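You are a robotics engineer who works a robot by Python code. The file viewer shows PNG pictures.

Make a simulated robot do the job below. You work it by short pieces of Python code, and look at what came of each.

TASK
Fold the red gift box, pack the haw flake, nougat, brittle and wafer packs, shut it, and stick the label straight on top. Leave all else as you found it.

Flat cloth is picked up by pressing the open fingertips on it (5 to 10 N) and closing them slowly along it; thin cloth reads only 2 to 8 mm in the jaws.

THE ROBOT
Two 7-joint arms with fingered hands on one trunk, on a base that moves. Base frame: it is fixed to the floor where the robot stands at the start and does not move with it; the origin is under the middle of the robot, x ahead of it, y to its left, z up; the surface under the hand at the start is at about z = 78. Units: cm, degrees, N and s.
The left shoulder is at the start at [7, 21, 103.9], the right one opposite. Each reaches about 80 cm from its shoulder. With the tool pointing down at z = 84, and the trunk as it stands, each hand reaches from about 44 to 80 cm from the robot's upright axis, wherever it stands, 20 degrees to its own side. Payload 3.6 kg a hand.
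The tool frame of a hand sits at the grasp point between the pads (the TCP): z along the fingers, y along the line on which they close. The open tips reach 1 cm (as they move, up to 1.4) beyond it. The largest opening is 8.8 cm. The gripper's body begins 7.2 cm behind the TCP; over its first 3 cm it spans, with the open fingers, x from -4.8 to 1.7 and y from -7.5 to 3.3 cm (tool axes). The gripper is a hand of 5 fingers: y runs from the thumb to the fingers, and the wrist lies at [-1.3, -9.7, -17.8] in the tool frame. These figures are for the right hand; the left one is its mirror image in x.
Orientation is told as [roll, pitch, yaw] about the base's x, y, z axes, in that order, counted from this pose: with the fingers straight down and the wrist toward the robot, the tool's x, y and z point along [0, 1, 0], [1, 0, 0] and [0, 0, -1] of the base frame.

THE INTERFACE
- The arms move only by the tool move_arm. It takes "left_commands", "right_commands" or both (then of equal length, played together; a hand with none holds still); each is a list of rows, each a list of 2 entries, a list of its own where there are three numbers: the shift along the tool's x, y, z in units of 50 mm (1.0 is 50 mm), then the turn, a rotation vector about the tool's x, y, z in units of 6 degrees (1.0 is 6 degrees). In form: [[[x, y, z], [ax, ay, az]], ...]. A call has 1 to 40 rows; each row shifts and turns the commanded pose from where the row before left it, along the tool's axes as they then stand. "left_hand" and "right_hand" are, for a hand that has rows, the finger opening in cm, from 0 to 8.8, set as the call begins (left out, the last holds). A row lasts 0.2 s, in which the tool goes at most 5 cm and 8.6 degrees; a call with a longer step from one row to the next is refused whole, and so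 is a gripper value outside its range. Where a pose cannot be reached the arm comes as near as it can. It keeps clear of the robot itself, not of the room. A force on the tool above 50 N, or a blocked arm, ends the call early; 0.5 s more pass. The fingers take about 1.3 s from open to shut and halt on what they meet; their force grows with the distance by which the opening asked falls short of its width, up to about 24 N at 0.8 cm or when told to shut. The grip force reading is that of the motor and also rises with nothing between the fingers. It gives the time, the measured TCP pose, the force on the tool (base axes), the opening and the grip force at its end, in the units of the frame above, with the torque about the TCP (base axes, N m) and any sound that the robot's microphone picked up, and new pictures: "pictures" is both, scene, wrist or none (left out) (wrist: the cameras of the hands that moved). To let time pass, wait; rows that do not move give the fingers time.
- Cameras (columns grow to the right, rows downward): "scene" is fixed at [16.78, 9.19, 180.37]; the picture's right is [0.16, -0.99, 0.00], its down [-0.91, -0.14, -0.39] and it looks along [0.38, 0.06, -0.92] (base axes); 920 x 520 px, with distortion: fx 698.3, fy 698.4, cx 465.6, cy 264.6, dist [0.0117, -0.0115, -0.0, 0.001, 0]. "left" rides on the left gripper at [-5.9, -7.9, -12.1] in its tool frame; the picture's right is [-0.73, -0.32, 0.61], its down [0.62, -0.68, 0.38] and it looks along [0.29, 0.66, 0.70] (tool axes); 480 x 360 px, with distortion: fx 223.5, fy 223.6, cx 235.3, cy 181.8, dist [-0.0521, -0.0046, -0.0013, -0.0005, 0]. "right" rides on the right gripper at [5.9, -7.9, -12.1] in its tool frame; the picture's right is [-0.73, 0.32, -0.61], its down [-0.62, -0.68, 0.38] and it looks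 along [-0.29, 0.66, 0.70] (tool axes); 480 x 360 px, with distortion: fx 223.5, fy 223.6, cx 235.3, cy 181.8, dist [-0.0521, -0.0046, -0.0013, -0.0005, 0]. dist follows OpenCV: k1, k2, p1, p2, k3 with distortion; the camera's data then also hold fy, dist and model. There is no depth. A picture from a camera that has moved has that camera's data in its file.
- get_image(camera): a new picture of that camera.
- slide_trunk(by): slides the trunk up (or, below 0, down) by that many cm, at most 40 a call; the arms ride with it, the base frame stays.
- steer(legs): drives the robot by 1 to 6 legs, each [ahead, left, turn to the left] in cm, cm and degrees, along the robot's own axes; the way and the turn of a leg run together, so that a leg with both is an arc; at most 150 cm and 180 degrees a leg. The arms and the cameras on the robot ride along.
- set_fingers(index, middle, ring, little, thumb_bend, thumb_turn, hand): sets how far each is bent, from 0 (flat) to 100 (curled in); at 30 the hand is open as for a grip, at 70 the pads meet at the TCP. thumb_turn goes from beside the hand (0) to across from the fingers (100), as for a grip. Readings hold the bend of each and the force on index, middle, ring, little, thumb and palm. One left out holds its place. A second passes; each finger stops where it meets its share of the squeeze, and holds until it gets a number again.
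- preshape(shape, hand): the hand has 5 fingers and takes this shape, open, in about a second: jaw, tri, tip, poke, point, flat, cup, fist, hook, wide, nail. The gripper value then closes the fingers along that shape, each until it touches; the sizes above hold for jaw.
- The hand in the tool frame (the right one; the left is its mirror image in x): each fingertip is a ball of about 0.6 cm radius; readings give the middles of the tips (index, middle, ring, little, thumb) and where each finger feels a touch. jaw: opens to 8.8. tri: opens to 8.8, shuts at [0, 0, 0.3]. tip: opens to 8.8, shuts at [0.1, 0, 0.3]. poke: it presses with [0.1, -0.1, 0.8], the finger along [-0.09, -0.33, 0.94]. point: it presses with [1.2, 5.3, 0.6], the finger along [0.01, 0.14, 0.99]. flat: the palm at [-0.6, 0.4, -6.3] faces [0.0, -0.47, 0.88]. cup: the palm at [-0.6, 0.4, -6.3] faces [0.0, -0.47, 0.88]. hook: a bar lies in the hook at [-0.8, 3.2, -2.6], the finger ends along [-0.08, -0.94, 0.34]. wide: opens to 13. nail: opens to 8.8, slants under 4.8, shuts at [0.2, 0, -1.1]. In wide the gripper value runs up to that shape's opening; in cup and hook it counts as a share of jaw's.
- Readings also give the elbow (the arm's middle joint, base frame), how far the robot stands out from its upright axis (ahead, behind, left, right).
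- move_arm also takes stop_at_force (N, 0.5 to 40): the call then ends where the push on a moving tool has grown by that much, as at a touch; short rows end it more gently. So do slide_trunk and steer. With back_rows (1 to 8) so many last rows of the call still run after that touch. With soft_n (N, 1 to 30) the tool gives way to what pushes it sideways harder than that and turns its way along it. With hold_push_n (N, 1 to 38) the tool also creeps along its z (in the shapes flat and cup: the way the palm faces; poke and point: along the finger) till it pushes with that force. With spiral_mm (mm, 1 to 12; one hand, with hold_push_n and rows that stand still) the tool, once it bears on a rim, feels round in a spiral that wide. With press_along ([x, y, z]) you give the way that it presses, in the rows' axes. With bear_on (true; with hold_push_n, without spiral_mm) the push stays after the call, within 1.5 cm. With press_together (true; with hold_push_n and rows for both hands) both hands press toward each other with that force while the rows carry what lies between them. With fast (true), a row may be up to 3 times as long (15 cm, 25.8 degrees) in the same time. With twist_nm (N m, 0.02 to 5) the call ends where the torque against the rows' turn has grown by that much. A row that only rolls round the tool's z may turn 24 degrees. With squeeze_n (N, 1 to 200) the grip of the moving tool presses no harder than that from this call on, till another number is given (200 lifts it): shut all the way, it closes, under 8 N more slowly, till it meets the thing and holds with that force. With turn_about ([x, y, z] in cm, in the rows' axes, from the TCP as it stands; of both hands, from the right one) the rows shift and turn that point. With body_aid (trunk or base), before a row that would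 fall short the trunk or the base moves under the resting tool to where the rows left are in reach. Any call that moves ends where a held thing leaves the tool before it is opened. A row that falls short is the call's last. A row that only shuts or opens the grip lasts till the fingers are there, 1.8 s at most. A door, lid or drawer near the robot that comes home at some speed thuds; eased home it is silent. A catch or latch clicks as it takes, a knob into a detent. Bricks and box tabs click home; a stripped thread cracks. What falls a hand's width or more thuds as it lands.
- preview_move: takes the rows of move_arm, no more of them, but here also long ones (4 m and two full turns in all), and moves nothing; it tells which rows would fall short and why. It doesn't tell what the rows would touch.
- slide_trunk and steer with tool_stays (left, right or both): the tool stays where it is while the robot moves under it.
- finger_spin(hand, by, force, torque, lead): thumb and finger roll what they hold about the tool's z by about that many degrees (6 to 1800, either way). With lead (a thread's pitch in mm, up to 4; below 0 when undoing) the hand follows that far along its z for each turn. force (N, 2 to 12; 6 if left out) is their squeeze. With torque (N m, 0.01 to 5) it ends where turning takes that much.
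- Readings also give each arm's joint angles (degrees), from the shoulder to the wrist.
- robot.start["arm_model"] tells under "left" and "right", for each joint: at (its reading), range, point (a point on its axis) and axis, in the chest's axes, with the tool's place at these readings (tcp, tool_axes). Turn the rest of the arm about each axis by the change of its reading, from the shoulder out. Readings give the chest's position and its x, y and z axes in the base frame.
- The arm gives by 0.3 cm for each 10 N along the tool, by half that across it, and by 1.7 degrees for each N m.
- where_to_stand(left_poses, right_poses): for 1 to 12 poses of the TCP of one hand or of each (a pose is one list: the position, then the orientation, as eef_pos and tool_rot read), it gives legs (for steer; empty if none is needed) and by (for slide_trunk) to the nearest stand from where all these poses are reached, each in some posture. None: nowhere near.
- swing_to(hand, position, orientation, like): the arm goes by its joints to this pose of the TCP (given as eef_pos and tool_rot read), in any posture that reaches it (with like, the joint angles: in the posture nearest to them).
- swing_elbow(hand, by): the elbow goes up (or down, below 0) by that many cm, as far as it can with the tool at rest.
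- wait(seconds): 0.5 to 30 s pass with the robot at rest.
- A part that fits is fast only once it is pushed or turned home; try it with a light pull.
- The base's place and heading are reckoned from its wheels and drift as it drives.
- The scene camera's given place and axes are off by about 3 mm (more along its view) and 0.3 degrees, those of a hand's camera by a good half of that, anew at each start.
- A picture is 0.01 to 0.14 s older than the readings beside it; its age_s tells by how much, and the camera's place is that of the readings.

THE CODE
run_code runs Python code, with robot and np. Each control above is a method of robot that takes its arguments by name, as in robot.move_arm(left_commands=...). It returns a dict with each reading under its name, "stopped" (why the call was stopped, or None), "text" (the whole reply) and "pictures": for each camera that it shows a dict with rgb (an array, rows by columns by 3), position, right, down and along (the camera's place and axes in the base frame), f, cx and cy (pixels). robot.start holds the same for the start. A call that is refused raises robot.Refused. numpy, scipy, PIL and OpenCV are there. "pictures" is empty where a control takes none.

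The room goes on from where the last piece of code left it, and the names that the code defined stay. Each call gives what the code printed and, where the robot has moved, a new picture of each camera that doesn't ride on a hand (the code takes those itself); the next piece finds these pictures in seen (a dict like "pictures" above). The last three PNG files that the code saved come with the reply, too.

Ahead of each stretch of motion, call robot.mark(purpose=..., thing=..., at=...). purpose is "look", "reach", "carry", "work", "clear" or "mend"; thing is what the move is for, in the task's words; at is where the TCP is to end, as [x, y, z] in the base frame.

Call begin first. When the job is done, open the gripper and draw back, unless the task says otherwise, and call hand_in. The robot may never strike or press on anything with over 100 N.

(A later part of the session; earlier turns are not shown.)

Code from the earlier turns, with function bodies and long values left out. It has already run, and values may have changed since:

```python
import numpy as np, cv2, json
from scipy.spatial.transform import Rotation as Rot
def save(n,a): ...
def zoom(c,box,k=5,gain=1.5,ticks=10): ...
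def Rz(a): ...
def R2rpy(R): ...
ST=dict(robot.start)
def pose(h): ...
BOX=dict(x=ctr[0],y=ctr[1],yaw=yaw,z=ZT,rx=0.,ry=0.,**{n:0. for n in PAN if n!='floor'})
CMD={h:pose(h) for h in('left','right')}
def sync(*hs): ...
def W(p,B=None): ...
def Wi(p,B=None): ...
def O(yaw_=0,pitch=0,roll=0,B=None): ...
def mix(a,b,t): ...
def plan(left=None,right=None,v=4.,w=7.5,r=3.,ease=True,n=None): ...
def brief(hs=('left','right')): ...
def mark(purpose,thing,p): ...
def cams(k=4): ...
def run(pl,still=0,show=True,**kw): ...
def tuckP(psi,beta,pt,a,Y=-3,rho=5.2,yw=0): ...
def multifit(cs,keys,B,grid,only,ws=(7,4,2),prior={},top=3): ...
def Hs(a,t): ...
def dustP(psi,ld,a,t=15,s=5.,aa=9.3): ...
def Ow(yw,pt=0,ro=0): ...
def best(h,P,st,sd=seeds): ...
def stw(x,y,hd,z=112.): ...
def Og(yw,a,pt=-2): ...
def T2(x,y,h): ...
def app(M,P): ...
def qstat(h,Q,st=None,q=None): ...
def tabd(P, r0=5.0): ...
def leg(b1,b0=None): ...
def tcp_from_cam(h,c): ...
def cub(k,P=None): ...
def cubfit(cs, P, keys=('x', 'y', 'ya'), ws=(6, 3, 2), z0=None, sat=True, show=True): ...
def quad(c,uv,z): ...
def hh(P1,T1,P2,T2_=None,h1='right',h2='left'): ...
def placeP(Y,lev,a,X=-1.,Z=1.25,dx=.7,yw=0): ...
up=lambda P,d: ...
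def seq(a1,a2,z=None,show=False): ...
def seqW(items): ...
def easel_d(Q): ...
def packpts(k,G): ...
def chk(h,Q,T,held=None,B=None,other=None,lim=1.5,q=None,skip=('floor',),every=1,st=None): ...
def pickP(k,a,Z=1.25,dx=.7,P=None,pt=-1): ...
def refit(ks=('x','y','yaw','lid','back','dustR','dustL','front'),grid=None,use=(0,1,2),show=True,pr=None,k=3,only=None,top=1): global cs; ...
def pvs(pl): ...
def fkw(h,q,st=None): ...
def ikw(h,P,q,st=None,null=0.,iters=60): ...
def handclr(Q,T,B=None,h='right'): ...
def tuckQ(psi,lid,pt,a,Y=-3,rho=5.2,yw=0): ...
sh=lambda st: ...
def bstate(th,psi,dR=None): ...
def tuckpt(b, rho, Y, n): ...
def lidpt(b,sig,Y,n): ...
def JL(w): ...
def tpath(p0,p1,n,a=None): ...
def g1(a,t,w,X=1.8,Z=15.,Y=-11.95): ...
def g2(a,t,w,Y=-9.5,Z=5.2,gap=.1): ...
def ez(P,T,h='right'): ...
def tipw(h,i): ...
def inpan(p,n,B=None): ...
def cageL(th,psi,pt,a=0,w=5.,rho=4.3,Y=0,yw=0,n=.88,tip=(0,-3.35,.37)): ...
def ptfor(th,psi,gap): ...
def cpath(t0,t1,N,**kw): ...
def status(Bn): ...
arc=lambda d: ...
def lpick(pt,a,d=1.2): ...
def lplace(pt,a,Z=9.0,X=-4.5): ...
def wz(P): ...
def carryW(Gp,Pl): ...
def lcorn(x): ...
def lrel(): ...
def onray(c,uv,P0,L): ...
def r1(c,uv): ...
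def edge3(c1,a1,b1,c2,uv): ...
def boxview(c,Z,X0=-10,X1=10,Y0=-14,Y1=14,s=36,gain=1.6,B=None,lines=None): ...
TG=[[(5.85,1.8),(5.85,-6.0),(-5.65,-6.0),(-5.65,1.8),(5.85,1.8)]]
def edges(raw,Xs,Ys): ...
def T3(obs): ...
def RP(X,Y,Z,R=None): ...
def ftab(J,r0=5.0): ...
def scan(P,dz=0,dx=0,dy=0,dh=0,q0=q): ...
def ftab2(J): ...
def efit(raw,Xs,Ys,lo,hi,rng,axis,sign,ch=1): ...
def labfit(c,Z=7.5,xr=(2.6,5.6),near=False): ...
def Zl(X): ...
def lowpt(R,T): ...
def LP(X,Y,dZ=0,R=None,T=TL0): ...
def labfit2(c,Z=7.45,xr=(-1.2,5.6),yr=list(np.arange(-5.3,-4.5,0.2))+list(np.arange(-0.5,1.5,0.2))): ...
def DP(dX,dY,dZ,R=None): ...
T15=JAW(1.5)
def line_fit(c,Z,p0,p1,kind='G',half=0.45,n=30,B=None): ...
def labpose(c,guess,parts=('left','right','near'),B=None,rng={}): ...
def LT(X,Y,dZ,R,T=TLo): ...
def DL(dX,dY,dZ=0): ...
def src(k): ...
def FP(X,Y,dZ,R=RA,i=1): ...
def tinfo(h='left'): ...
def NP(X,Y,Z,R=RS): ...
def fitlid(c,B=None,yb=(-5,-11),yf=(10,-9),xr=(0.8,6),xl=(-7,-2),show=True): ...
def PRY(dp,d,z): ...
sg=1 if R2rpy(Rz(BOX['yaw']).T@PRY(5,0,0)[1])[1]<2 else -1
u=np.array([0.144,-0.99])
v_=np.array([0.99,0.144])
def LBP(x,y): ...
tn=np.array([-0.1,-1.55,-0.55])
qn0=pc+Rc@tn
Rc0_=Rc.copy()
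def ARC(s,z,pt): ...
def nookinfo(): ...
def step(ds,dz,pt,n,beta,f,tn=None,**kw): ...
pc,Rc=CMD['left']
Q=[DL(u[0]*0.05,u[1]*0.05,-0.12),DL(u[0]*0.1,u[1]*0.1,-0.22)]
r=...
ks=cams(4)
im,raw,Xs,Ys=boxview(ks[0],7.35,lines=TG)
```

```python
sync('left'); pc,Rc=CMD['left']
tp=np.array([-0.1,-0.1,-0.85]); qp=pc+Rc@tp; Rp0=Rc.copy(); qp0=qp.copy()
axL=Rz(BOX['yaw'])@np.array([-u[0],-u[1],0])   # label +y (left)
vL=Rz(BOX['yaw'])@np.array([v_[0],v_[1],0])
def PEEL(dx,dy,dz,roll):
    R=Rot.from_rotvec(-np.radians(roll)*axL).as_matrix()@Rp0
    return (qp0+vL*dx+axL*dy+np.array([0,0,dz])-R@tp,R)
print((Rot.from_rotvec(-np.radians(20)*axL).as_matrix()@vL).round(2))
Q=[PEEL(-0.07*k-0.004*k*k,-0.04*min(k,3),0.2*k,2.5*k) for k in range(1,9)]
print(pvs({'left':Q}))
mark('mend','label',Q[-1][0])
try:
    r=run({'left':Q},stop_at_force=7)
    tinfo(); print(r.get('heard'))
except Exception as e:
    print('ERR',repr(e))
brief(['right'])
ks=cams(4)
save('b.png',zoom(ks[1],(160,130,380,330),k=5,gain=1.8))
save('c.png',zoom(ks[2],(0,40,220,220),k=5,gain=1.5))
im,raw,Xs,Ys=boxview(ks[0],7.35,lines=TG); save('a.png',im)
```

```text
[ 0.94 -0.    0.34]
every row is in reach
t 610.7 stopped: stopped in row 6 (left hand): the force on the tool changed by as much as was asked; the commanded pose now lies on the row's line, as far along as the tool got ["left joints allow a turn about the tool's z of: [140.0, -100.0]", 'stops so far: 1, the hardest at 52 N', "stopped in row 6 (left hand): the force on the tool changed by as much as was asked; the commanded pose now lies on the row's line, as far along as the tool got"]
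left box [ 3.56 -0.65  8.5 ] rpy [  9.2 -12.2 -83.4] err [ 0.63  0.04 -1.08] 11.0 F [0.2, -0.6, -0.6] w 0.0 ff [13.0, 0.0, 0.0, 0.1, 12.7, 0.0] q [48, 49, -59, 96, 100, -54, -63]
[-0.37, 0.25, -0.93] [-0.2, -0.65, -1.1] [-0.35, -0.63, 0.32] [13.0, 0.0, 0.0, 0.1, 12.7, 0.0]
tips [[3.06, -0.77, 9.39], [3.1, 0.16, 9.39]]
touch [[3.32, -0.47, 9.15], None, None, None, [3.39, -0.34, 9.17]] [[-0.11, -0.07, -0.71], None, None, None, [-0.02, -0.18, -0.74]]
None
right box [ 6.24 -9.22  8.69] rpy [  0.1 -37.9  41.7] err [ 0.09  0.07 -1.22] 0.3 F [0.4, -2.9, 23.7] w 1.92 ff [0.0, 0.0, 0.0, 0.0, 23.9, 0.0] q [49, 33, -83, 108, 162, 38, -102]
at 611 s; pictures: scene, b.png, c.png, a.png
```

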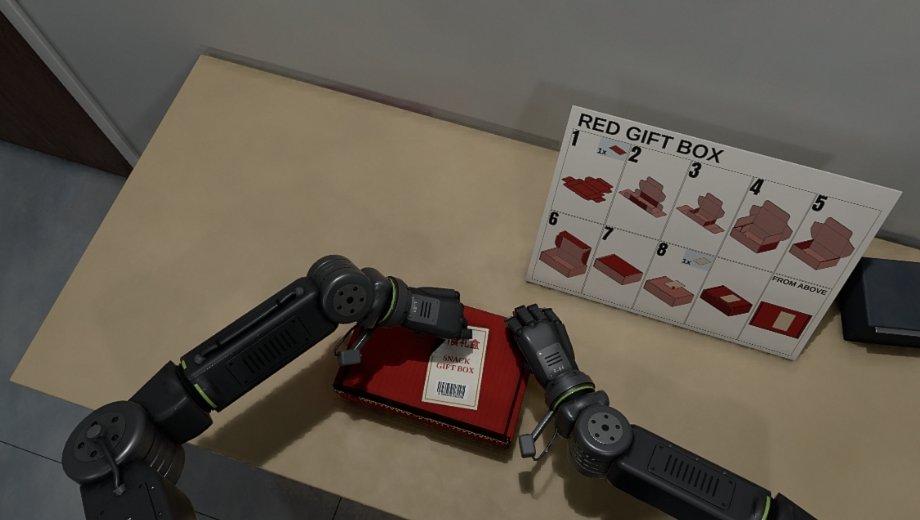

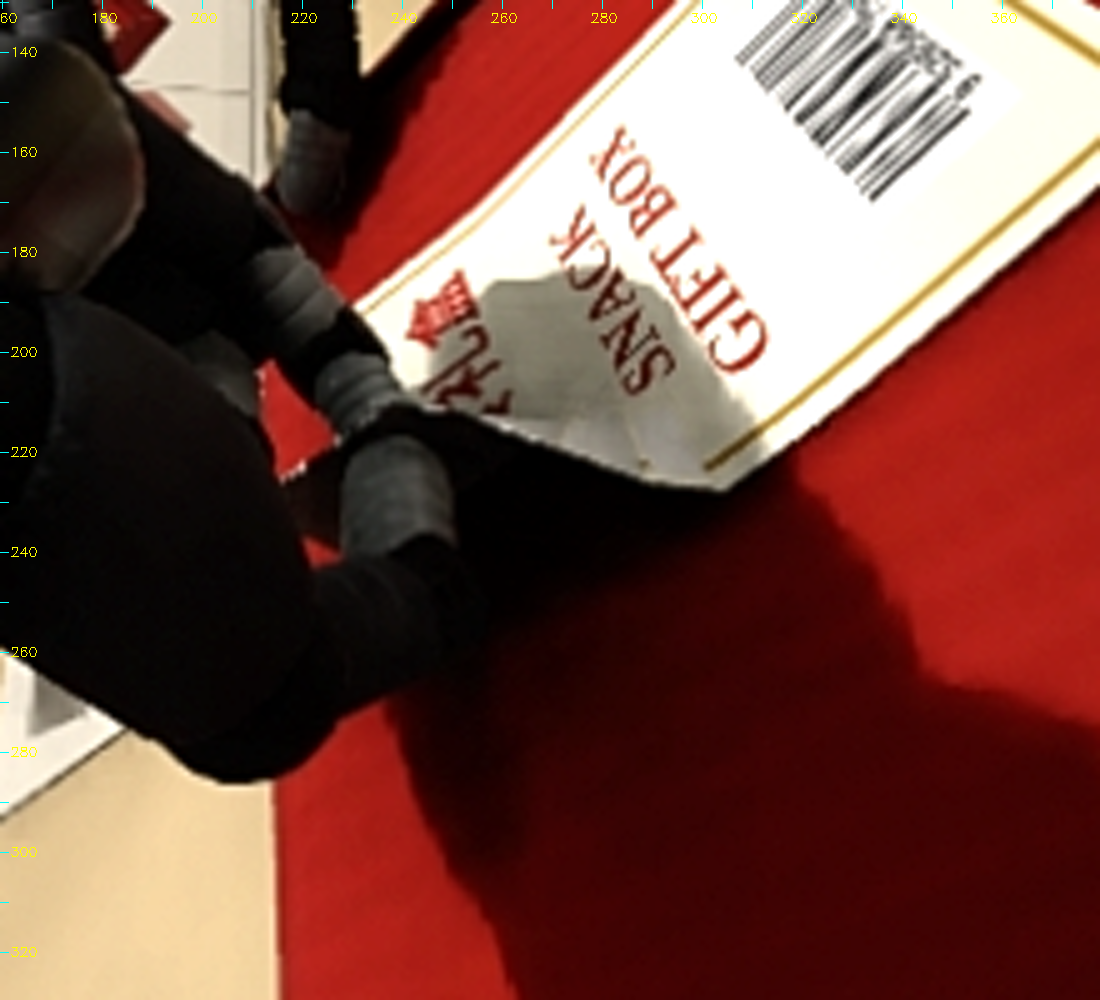

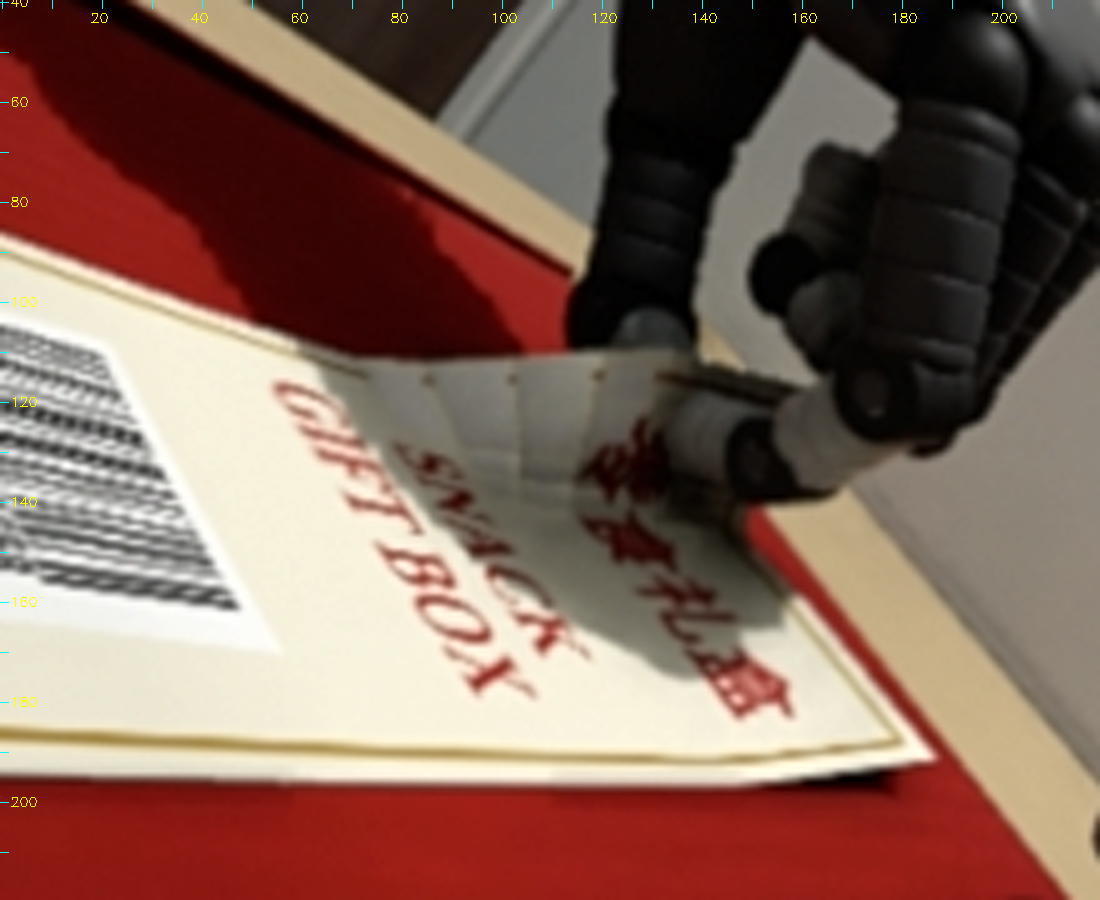

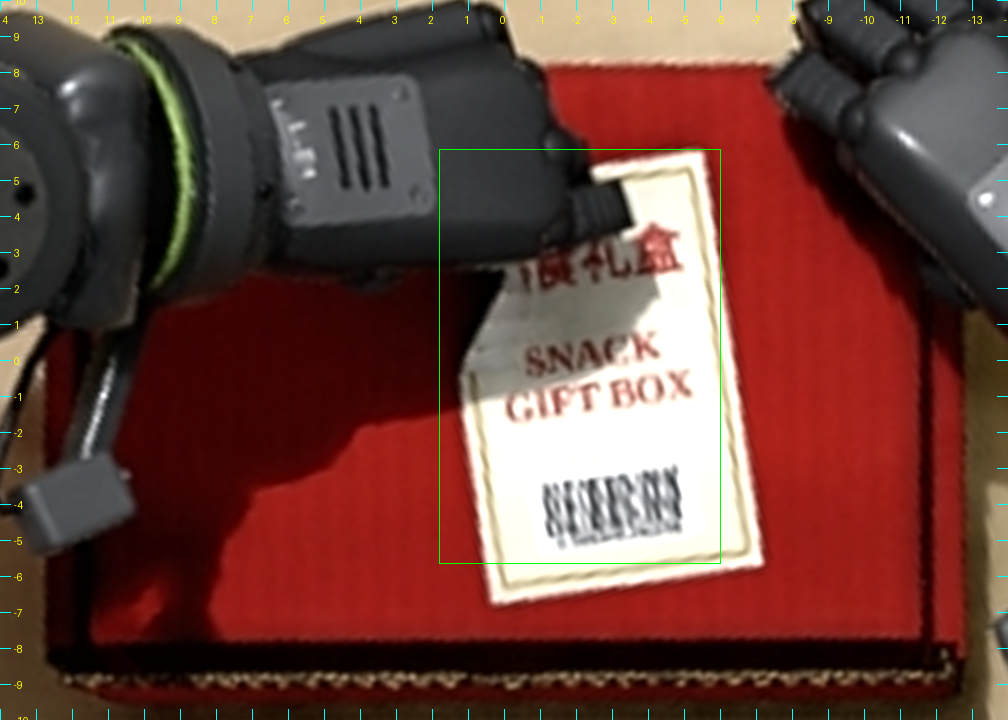

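```python
sync('left','right')
RR=O(15,-40); o,i,_=lowpt(RR,T15); Hd=(W([-5.3,-10.0,Zl(-5.3)+0.2])-o,RR)
mid_=mix(CMD['right'],Hd,0.5)
path=[up(CMD['right'],2.3),(mid_[0]+[0,-0.7,2.4],mid_[1]),up(Hd,1.3)]
pl=plan(right=path,v=2,w=5,r=1.5)
print(pvs(pl),len(pl['right']),qstat('right',pl['right']))
chk('right',[Hd],T15)
mark('mend','red gift box',Hd[0])
try:
    r=run(pl)
    print(np.round(Wi(tipw('right',4)),2))
    sync('right'); z=Wi(tipw('right',4))[2]-(Zl(-5.3)+0.78)
    dn_=(RR.T@np.array([0,0,-1.0])).tolist()
    r=run({'right':[up(CMD['right'],-z*0.6),up(CMD['right'],-z-0.2)]},still=6,hold_push_n=18,bear_on=True,press_along=dn_)
    tinfo('right')
except Exception as e:
    print('ERR',repr(e))
brief(['left'])
ks=cams(4)
print(line_fit(ks[0],7.15,(-7.87,10),(-7.87,-7),'R',0.4),line_fit(ks[0],Zl,(-7.5,11.5),(-5.5,11.5),'R',0.3))
save('c.png',zoom(ks[2],(0,40,260,260),k=4,gain=1.5))
im,raw,Xs,Ys=boxview(ks[0],7.35,lines=TG); save('a.png',im)
```

```text
every row is in reach 9 {'minm': 5, 'maxe': np.float64(0.0), 'maxdq': 37, 'end': [-1, 9, -55, 123, 129, 60, -130], 'elbz': 86}
0 [-4.4 -9.8  9. ] [0, 10, -55, 121, 128, 59, -127] 22  [(-0.2, 'thumb', 'lid'), (0.8, 'thumb', 'dustR'), (0.9, 'thumb', 'tuck')]
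t 613.0 stopped: None ["right joints allow a turn about the tool's z of: [40.0, -50.0]", 'stops so far: 1, the hardest at 52 N']
right box [-4.26 -9.61  9.25] rpy [ -0.1 -39.5  14.8] err [ 0.15  0.12 -1.09] 0.6 F [-0.2, 0.0, -0.5] w 1.43 ff [0.0, 0.1, 0.0, 0.0, 0.0, 0.1] q [24, 20, -78, 122, 136, 80, -109]
[-5.14 -9.75  8.17]
t 615.3 stopped: None ["right joints allow a turn about the tool's z of: [40.0, -50.0]", 'stops so far: 1, the hardest at 52 N']
right box [-4.25 -9.67  8.4 ] rpy [  0.5 -39.9  14.6] err [ 0.   -0.06 -0.44] 0.6 F [-0.1, -2.8, 22.9] w 1.61 ff [0.0, 0.0, 0.1, 0.0, 22.2, 0.1] q [23, 20, -78, 120, 134, 78, -106]
[0.49, 1.22, 0.24] [-0.01, -0.62, -0.01] [-2.75, -2.1, 15.91] [0.0, 0.0, 0.1, 0.0, 22.2, 0.1]
tips [[-3.32, -8.92, 9.0], [-4.71, -9.8, 8.01]]
touch [None, None, None, None, [-4.39, -9.39, 7.35]] [None, None, None, None, [0.3, -0.72, 0.77]]
left box [ 3.61 -0.63  8.42] rpy [  9.1 -12.2 -83.4] err [ 0.05  0.02 -0.08] 0.1 F [-0.4, -1.1, -0.1] w 0.0 ff [12.9, 0.0, 0.1, 0.1, 12.8, 0.0] q [48, 48, -59, 96, 100, -53, -63]
([-7.69, 1.53], 0.26, 0.017) ([-6.5, 11.44], -9.1, 0.031)
at 615 s; pictures: scene, c.png, a.png
```

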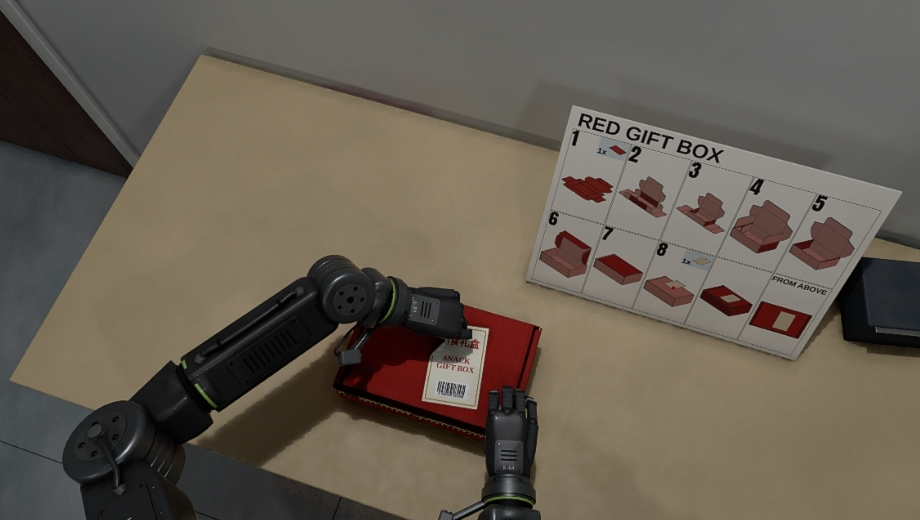

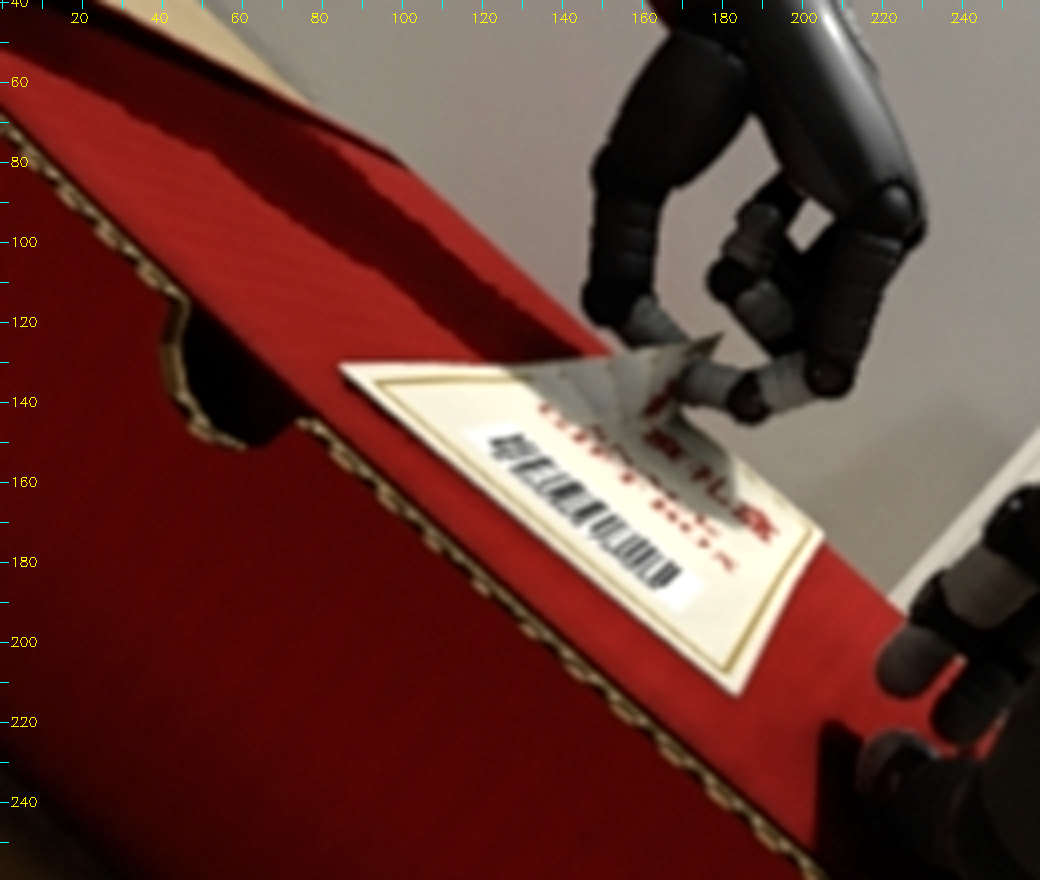

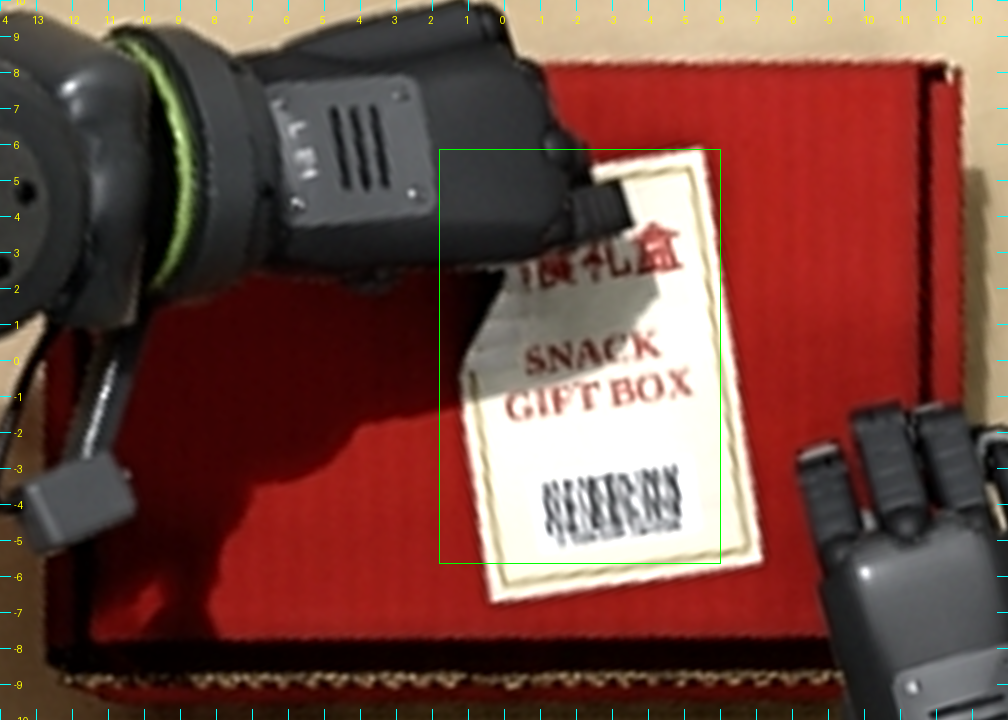

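```python
sync('left'); pc,Rc=CMD['left']
qp0=pc+Rc@tp; Rp0=Rc.copy()
pts=[(4.0,2.2,3),(3.75,2.7,5),(3.35,3.3,7.5),(2.85,3.95,10),(2.3,4.55,13),(1.7,5.05,16),(1.7,5.3,16),(1.83,5.55,16),(1.96,5.75,16),(2.09,5.95,16),(2.22,6.15,16),(2.35,6.35,16),(2.45,6.55,16)]
Q=[PEEL(x-4.15,-0.1,z-1.7,ro) for x,z,ro in pts]
print(pvs({'left':Q}),qstat('left',Q))
mark('mend','label',Q[-1][0])
try:
    r=run({'left':Q},stop_at_force=10)
    tinfo(); print(r.get('heard'))
except Exception as e:
    print('ERR',repr(e))
brief(['right'])
ks=cams(4)
save('b.png',zoom(ks[1],(160,80,440,340),k=4,gain=1.8))
save('c.png',zoom(ks[2],(40,0,300,260),k=4,gain=1.5))
im,raw,Xs,Ys=boxview(ks[0],7.35,lines=TG); save('a.png',im)
```

```text
every row is in reach {'minm': 30, 'maxe': np.float64(0.0), 'maxdq': 3, 'end': [46, 57, -57, 113, 89, -43, -59], 'elbz': 104}
t 619.8 stopped: None ["left joints allow a turn about the tool's z of: [220.0, -120.0]", 'stops so far: 1, the hardest at 52 N']
left box [ 2.13 -0.99 13.55] rpy [ 25.4 -11.3 -86.6] err [-0.03 -0.05  0.19] 0.1 F [-0.1, -0.4, -0.3] w 0.0 ff [12.7, 0.0, 0.0, 0.1, 13.0, 0.1] q [47, 57, -57, 114, 88, -44, -57]
[-0.34, 0.16, -0.91] [-0.11, -0.66, -1.17] [0.1, -0.31, 0.25] [12.7, 0.0, 0.0, 0.1, 13.0, 0.1]
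tips [[1.43, -1.05, 14.24], [1.48, -0.18, 14.41]]
touch [[1.71, -0.82, 14.13], None, None, None, [1.68, -0.71, 14.13]] [[-0.11, -0.07, -0.73], None, None, None, [-0.12, -0.18, -0.75]]
None
right box [-4.34 -9.59  8.64] rpy [  0.4 -40.   14.7] err [-0.08  0.04 -0.2 ] 0.7 F [1.6, -0.4, 18.6] w 1.77 ff [0.0, 0.1, 0.0, 0.0, 18.8, 0.0] q [23, 20, -78, 120, 134, 79, -107]
at 620 s; pictures: scene, b.png, c.png, a.png
```

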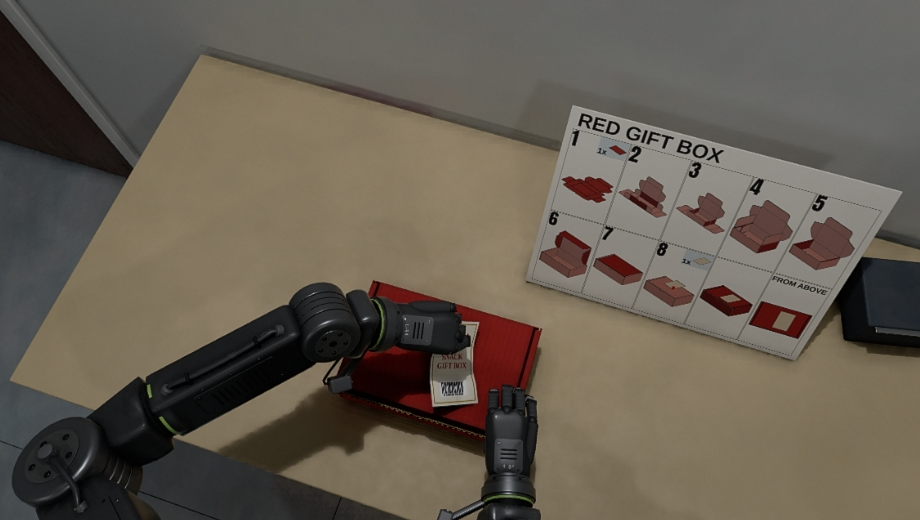

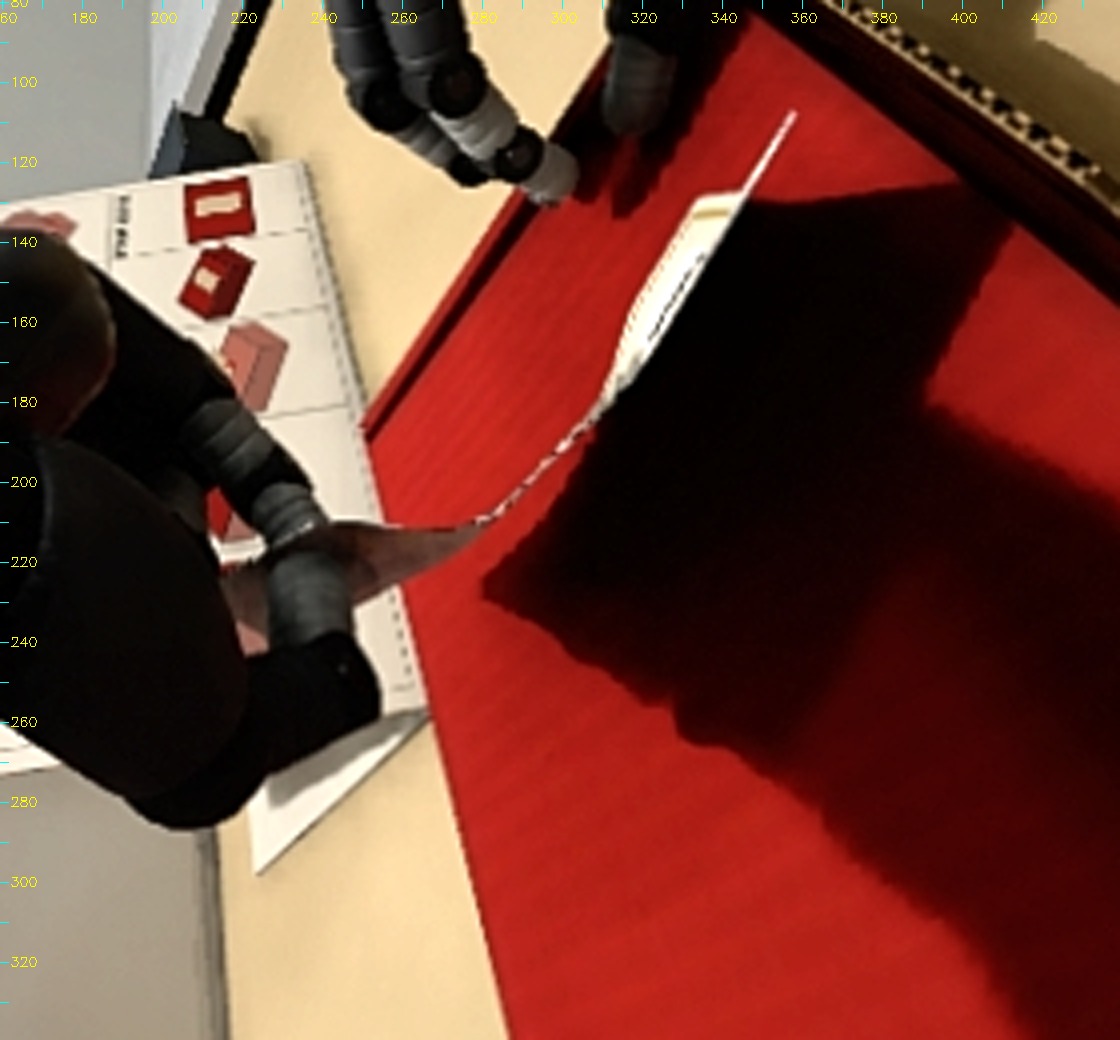

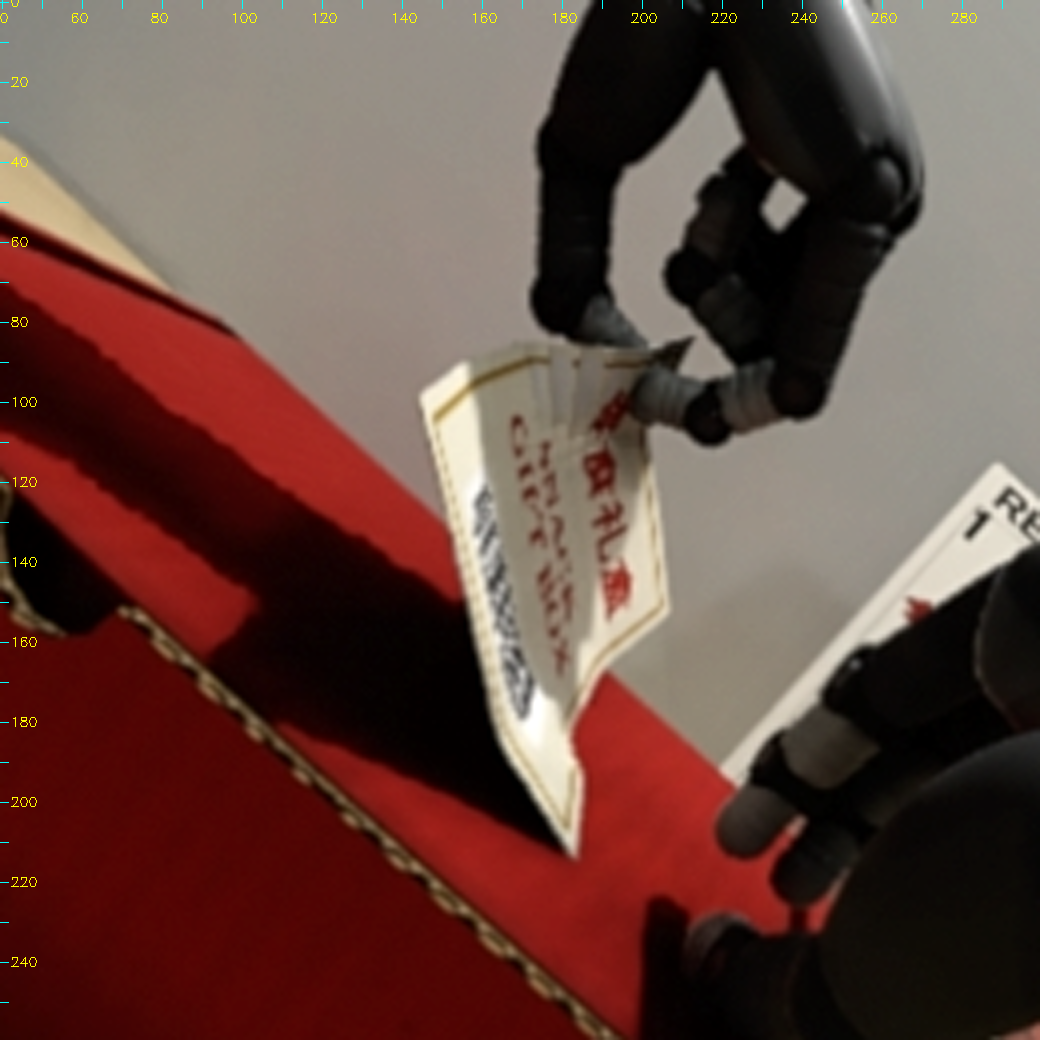

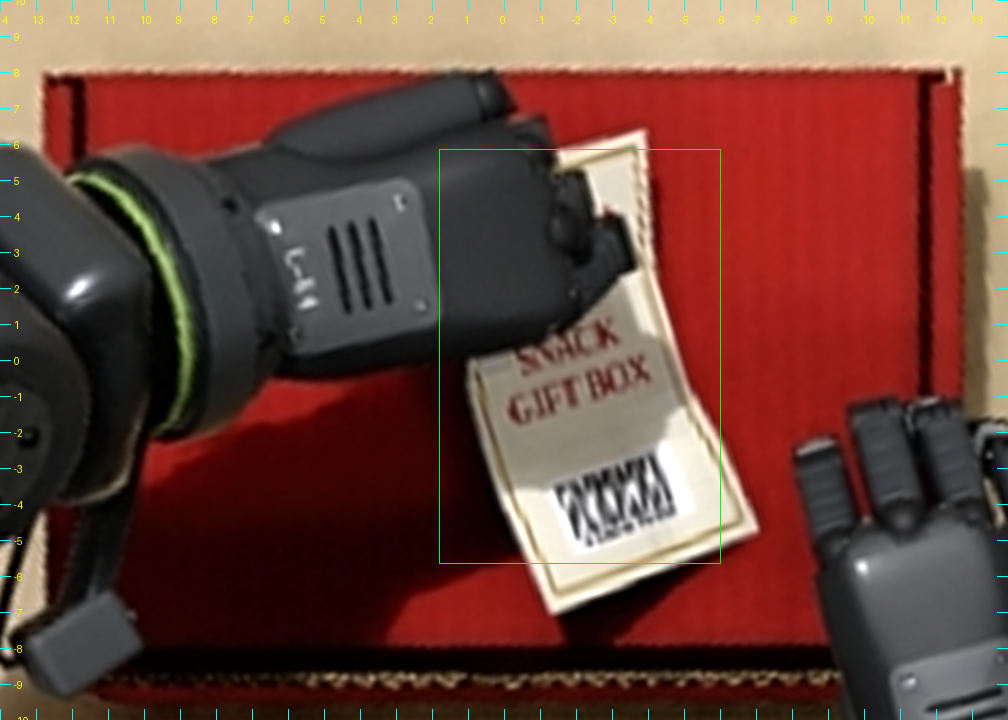

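```python
import inspect
ks=cams()
brief()
save('a.png',boxview(ks[0],7.4,X0=-12,X1=11,lines=TG)[0])
save('b.png',zoom(ks[1],(0,0,480,360),2,1.3,0))
save('c.png',zoom(ks[2],(0,0,480,360),2,1.3,0))
```

```text
left box [ 2.13 -0.99 13.55] rpy [ 25.4 -11.3 -86.6] err [-0.03 -0.05  0.19] 0.1 F [-0.1, -0.4, -0.3] w 0.0 ff [12.7, 0.0, 0.0, 0.1, 13.0, 0.1] q [47, 57, -57, 114, 88, -44, -57]
right box [-4.34 -9.59  8.64] rpy [  0.4 -40.   14.7] err [-0.08  0.04 -0.2 ] 0.7 F [1.6, -0.4, 18.6] w 1.77 ff [0.0, 0.1, 0.0, 0.0, 18.8, 0.0] q [23, 20, -78, 120, 134, 79, -107]
at 620 s; pictures: a.png, b.png, c.png
```

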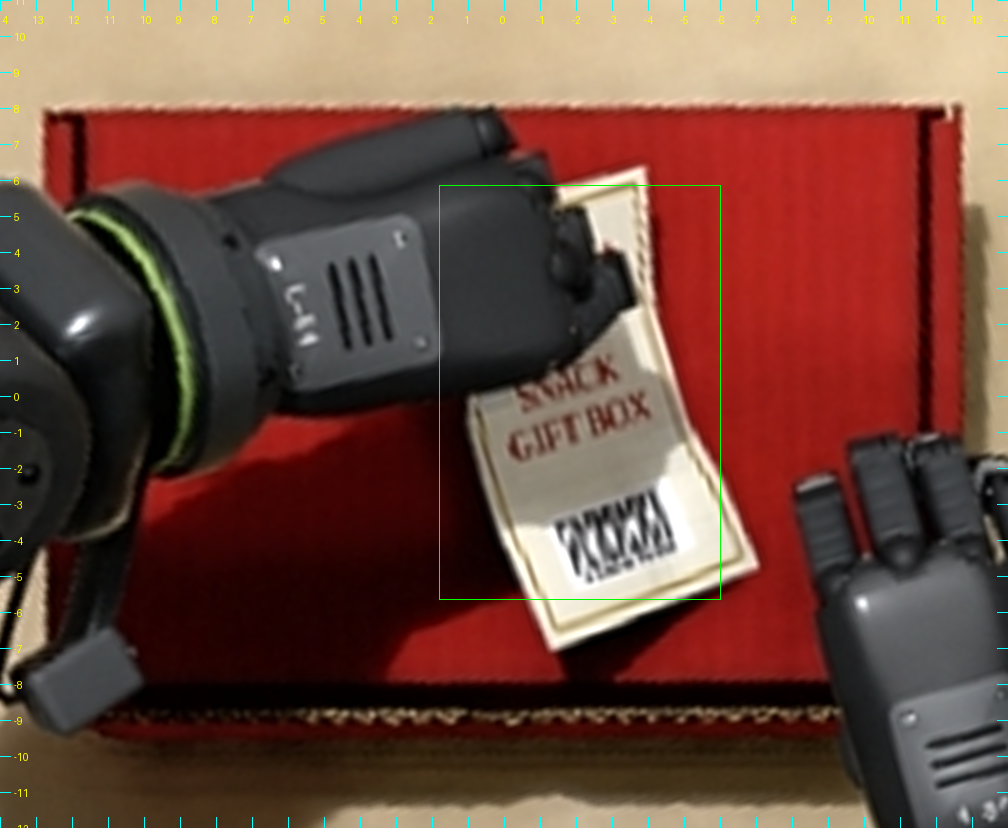

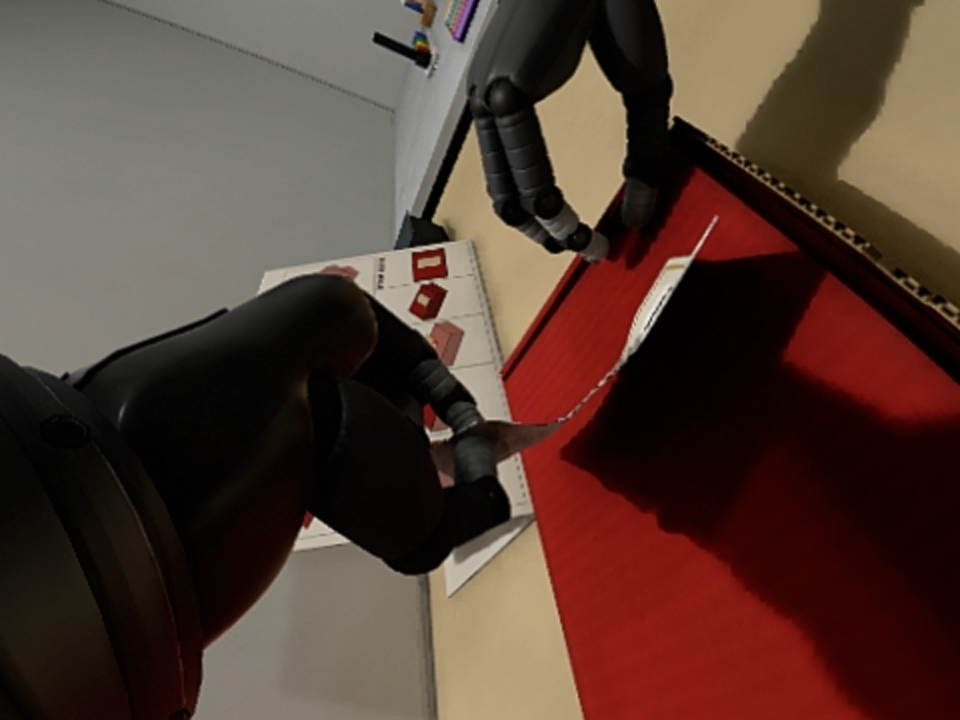

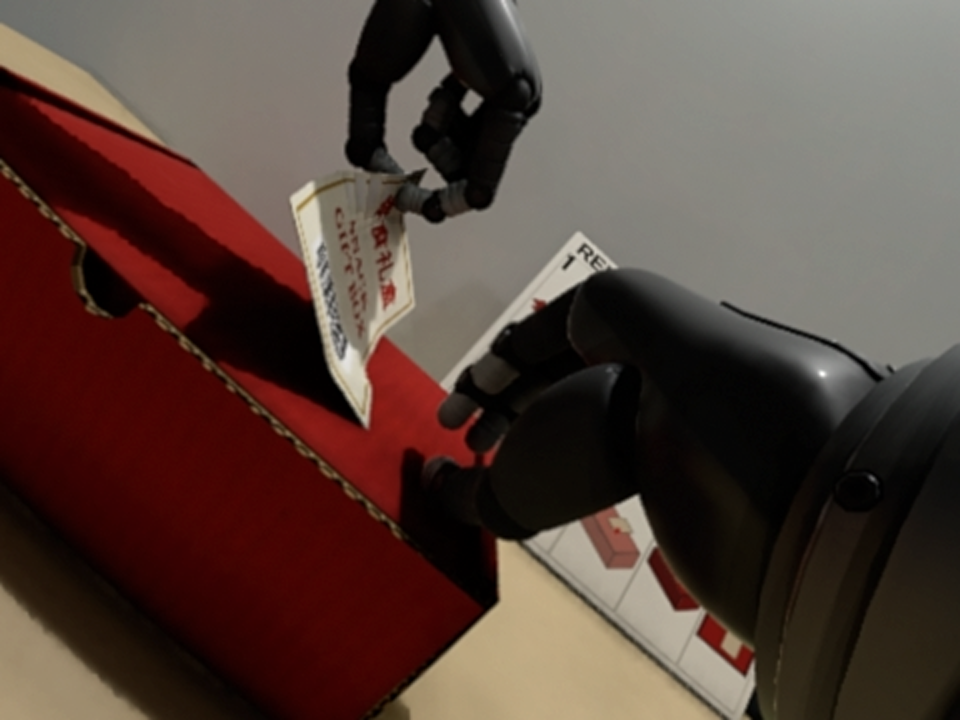

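```python
print(TG)
save('a.png',zoom(ks[0],(0,0,920,520),1.4,1.2,0))
save('b.png',zoom(ks[2],(130,70,250,230),6,1.5,10))
save('c.png',zoom(ks[1],(200,90,380,270),5,1.5,10))
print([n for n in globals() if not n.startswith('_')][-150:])
```

```text
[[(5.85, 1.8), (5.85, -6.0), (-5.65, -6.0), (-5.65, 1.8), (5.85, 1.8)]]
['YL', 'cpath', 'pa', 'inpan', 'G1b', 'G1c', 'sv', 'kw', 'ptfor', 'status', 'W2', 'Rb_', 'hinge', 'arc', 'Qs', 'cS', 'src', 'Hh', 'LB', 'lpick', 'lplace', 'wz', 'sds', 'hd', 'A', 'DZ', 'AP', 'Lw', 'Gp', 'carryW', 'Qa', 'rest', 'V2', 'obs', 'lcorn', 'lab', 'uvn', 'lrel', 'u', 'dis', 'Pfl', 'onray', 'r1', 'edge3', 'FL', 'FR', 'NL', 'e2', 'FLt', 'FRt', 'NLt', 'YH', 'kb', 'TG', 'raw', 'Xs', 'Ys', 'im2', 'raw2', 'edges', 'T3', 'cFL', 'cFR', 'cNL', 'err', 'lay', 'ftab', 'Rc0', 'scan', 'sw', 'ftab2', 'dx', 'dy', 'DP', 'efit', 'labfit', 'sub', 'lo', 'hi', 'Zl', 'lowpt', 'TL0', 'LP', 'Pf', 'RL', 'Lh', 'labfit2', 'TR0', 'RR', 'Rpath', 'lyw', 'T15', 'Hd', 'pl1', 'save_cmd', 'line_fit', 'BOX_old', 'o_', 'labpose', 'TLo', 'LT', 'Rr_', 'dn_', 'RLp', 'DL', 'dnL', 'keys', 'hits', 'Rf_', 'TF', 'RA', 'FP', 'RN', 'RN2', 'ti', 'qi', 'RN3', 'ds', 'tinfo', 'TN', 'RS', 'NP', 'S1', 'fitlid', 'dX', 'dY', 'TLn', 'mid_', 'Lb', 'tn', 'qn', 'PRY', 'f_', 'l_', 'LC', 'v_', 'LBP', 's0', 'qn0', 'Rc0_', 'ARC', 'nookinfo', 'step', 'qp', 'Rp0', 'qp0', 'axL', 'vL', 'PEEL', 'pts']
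at 620 s; pictures: a.png, b.png, c.png
```

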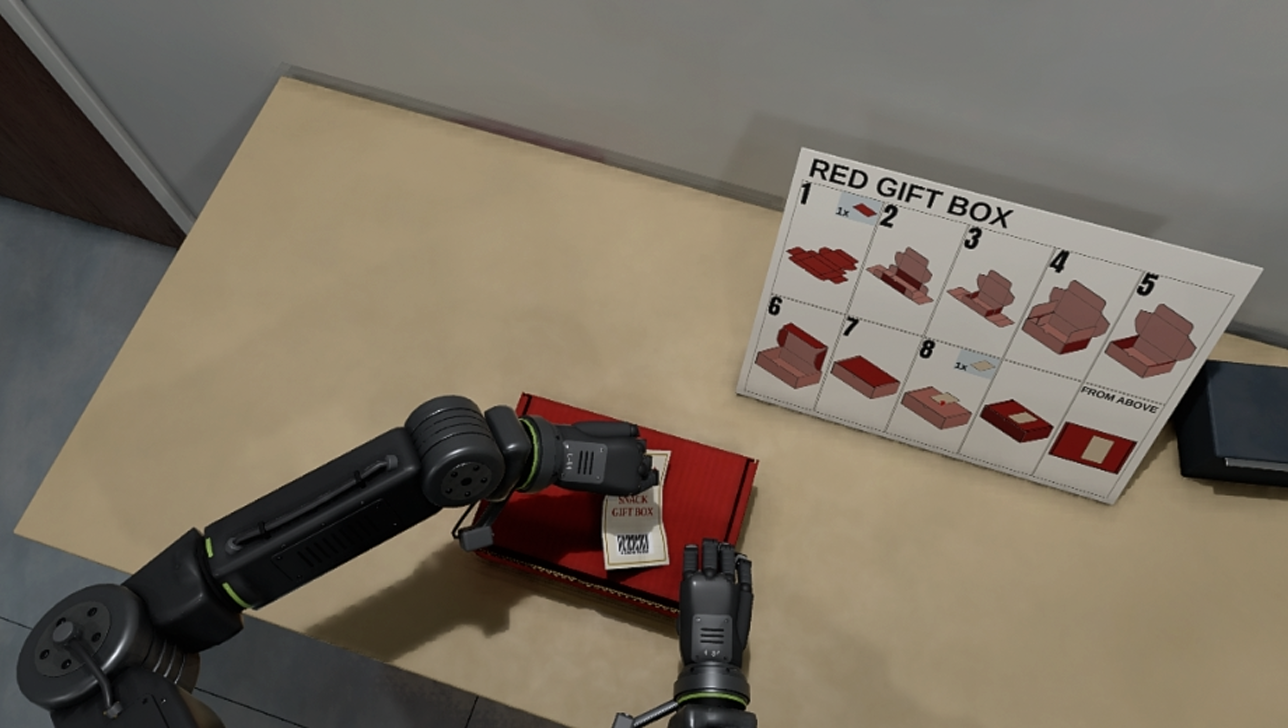

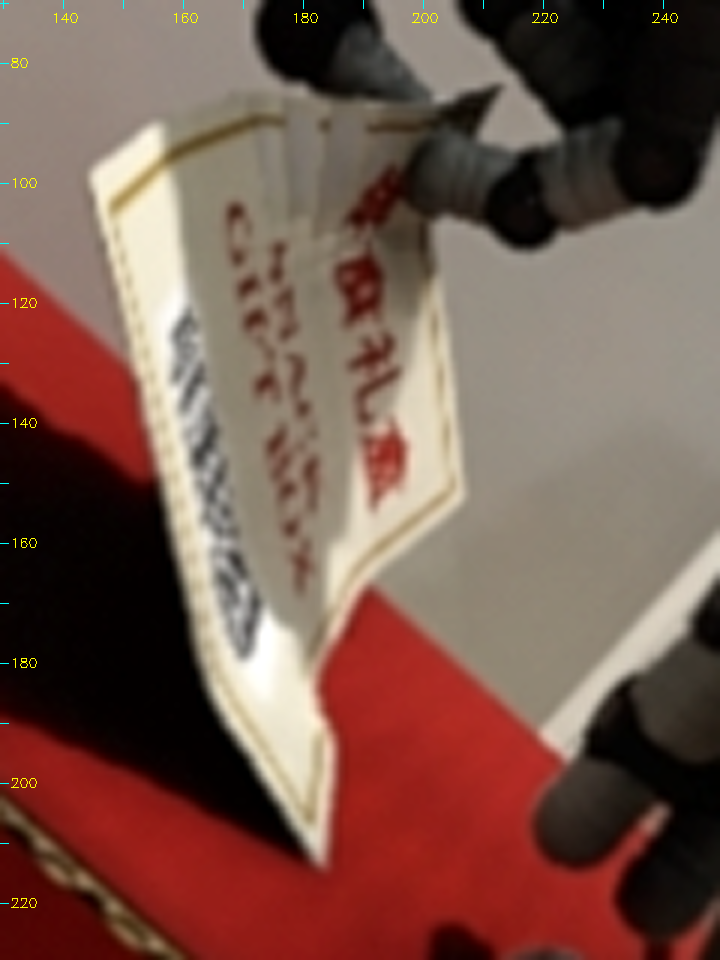

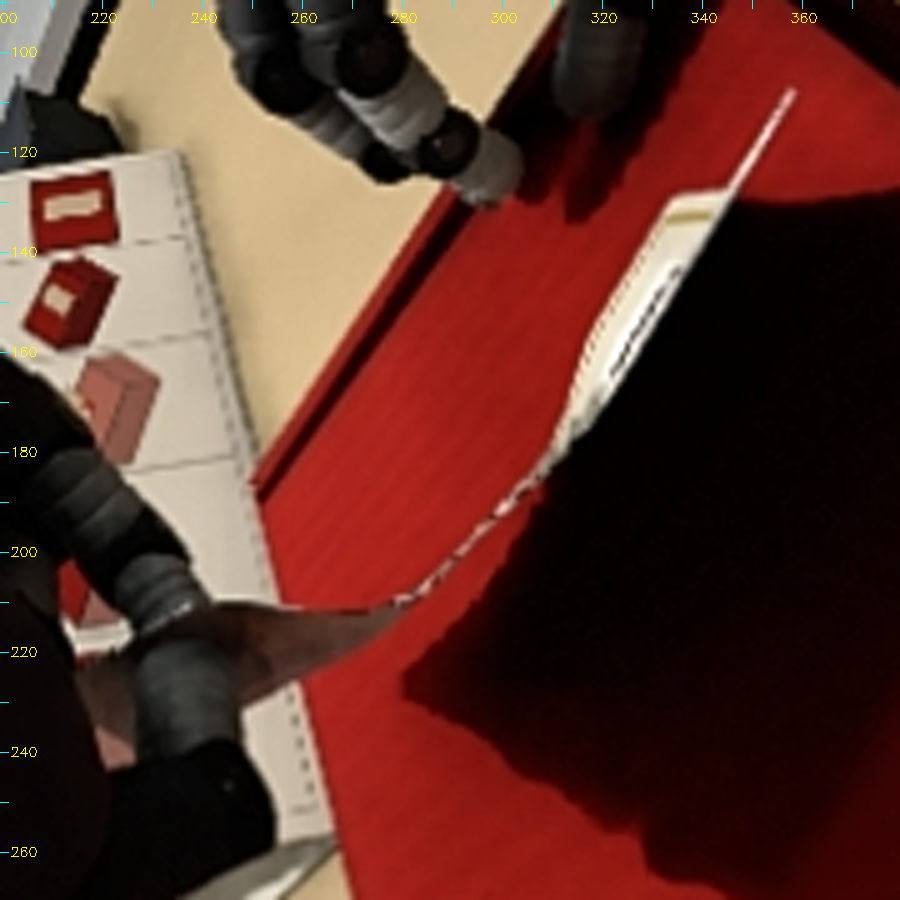

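```python
save('a.png',zoom(ks[0],(415,305,500,420),9,1.3,10))
```

```text
at 620 s; pictures: a.png
```

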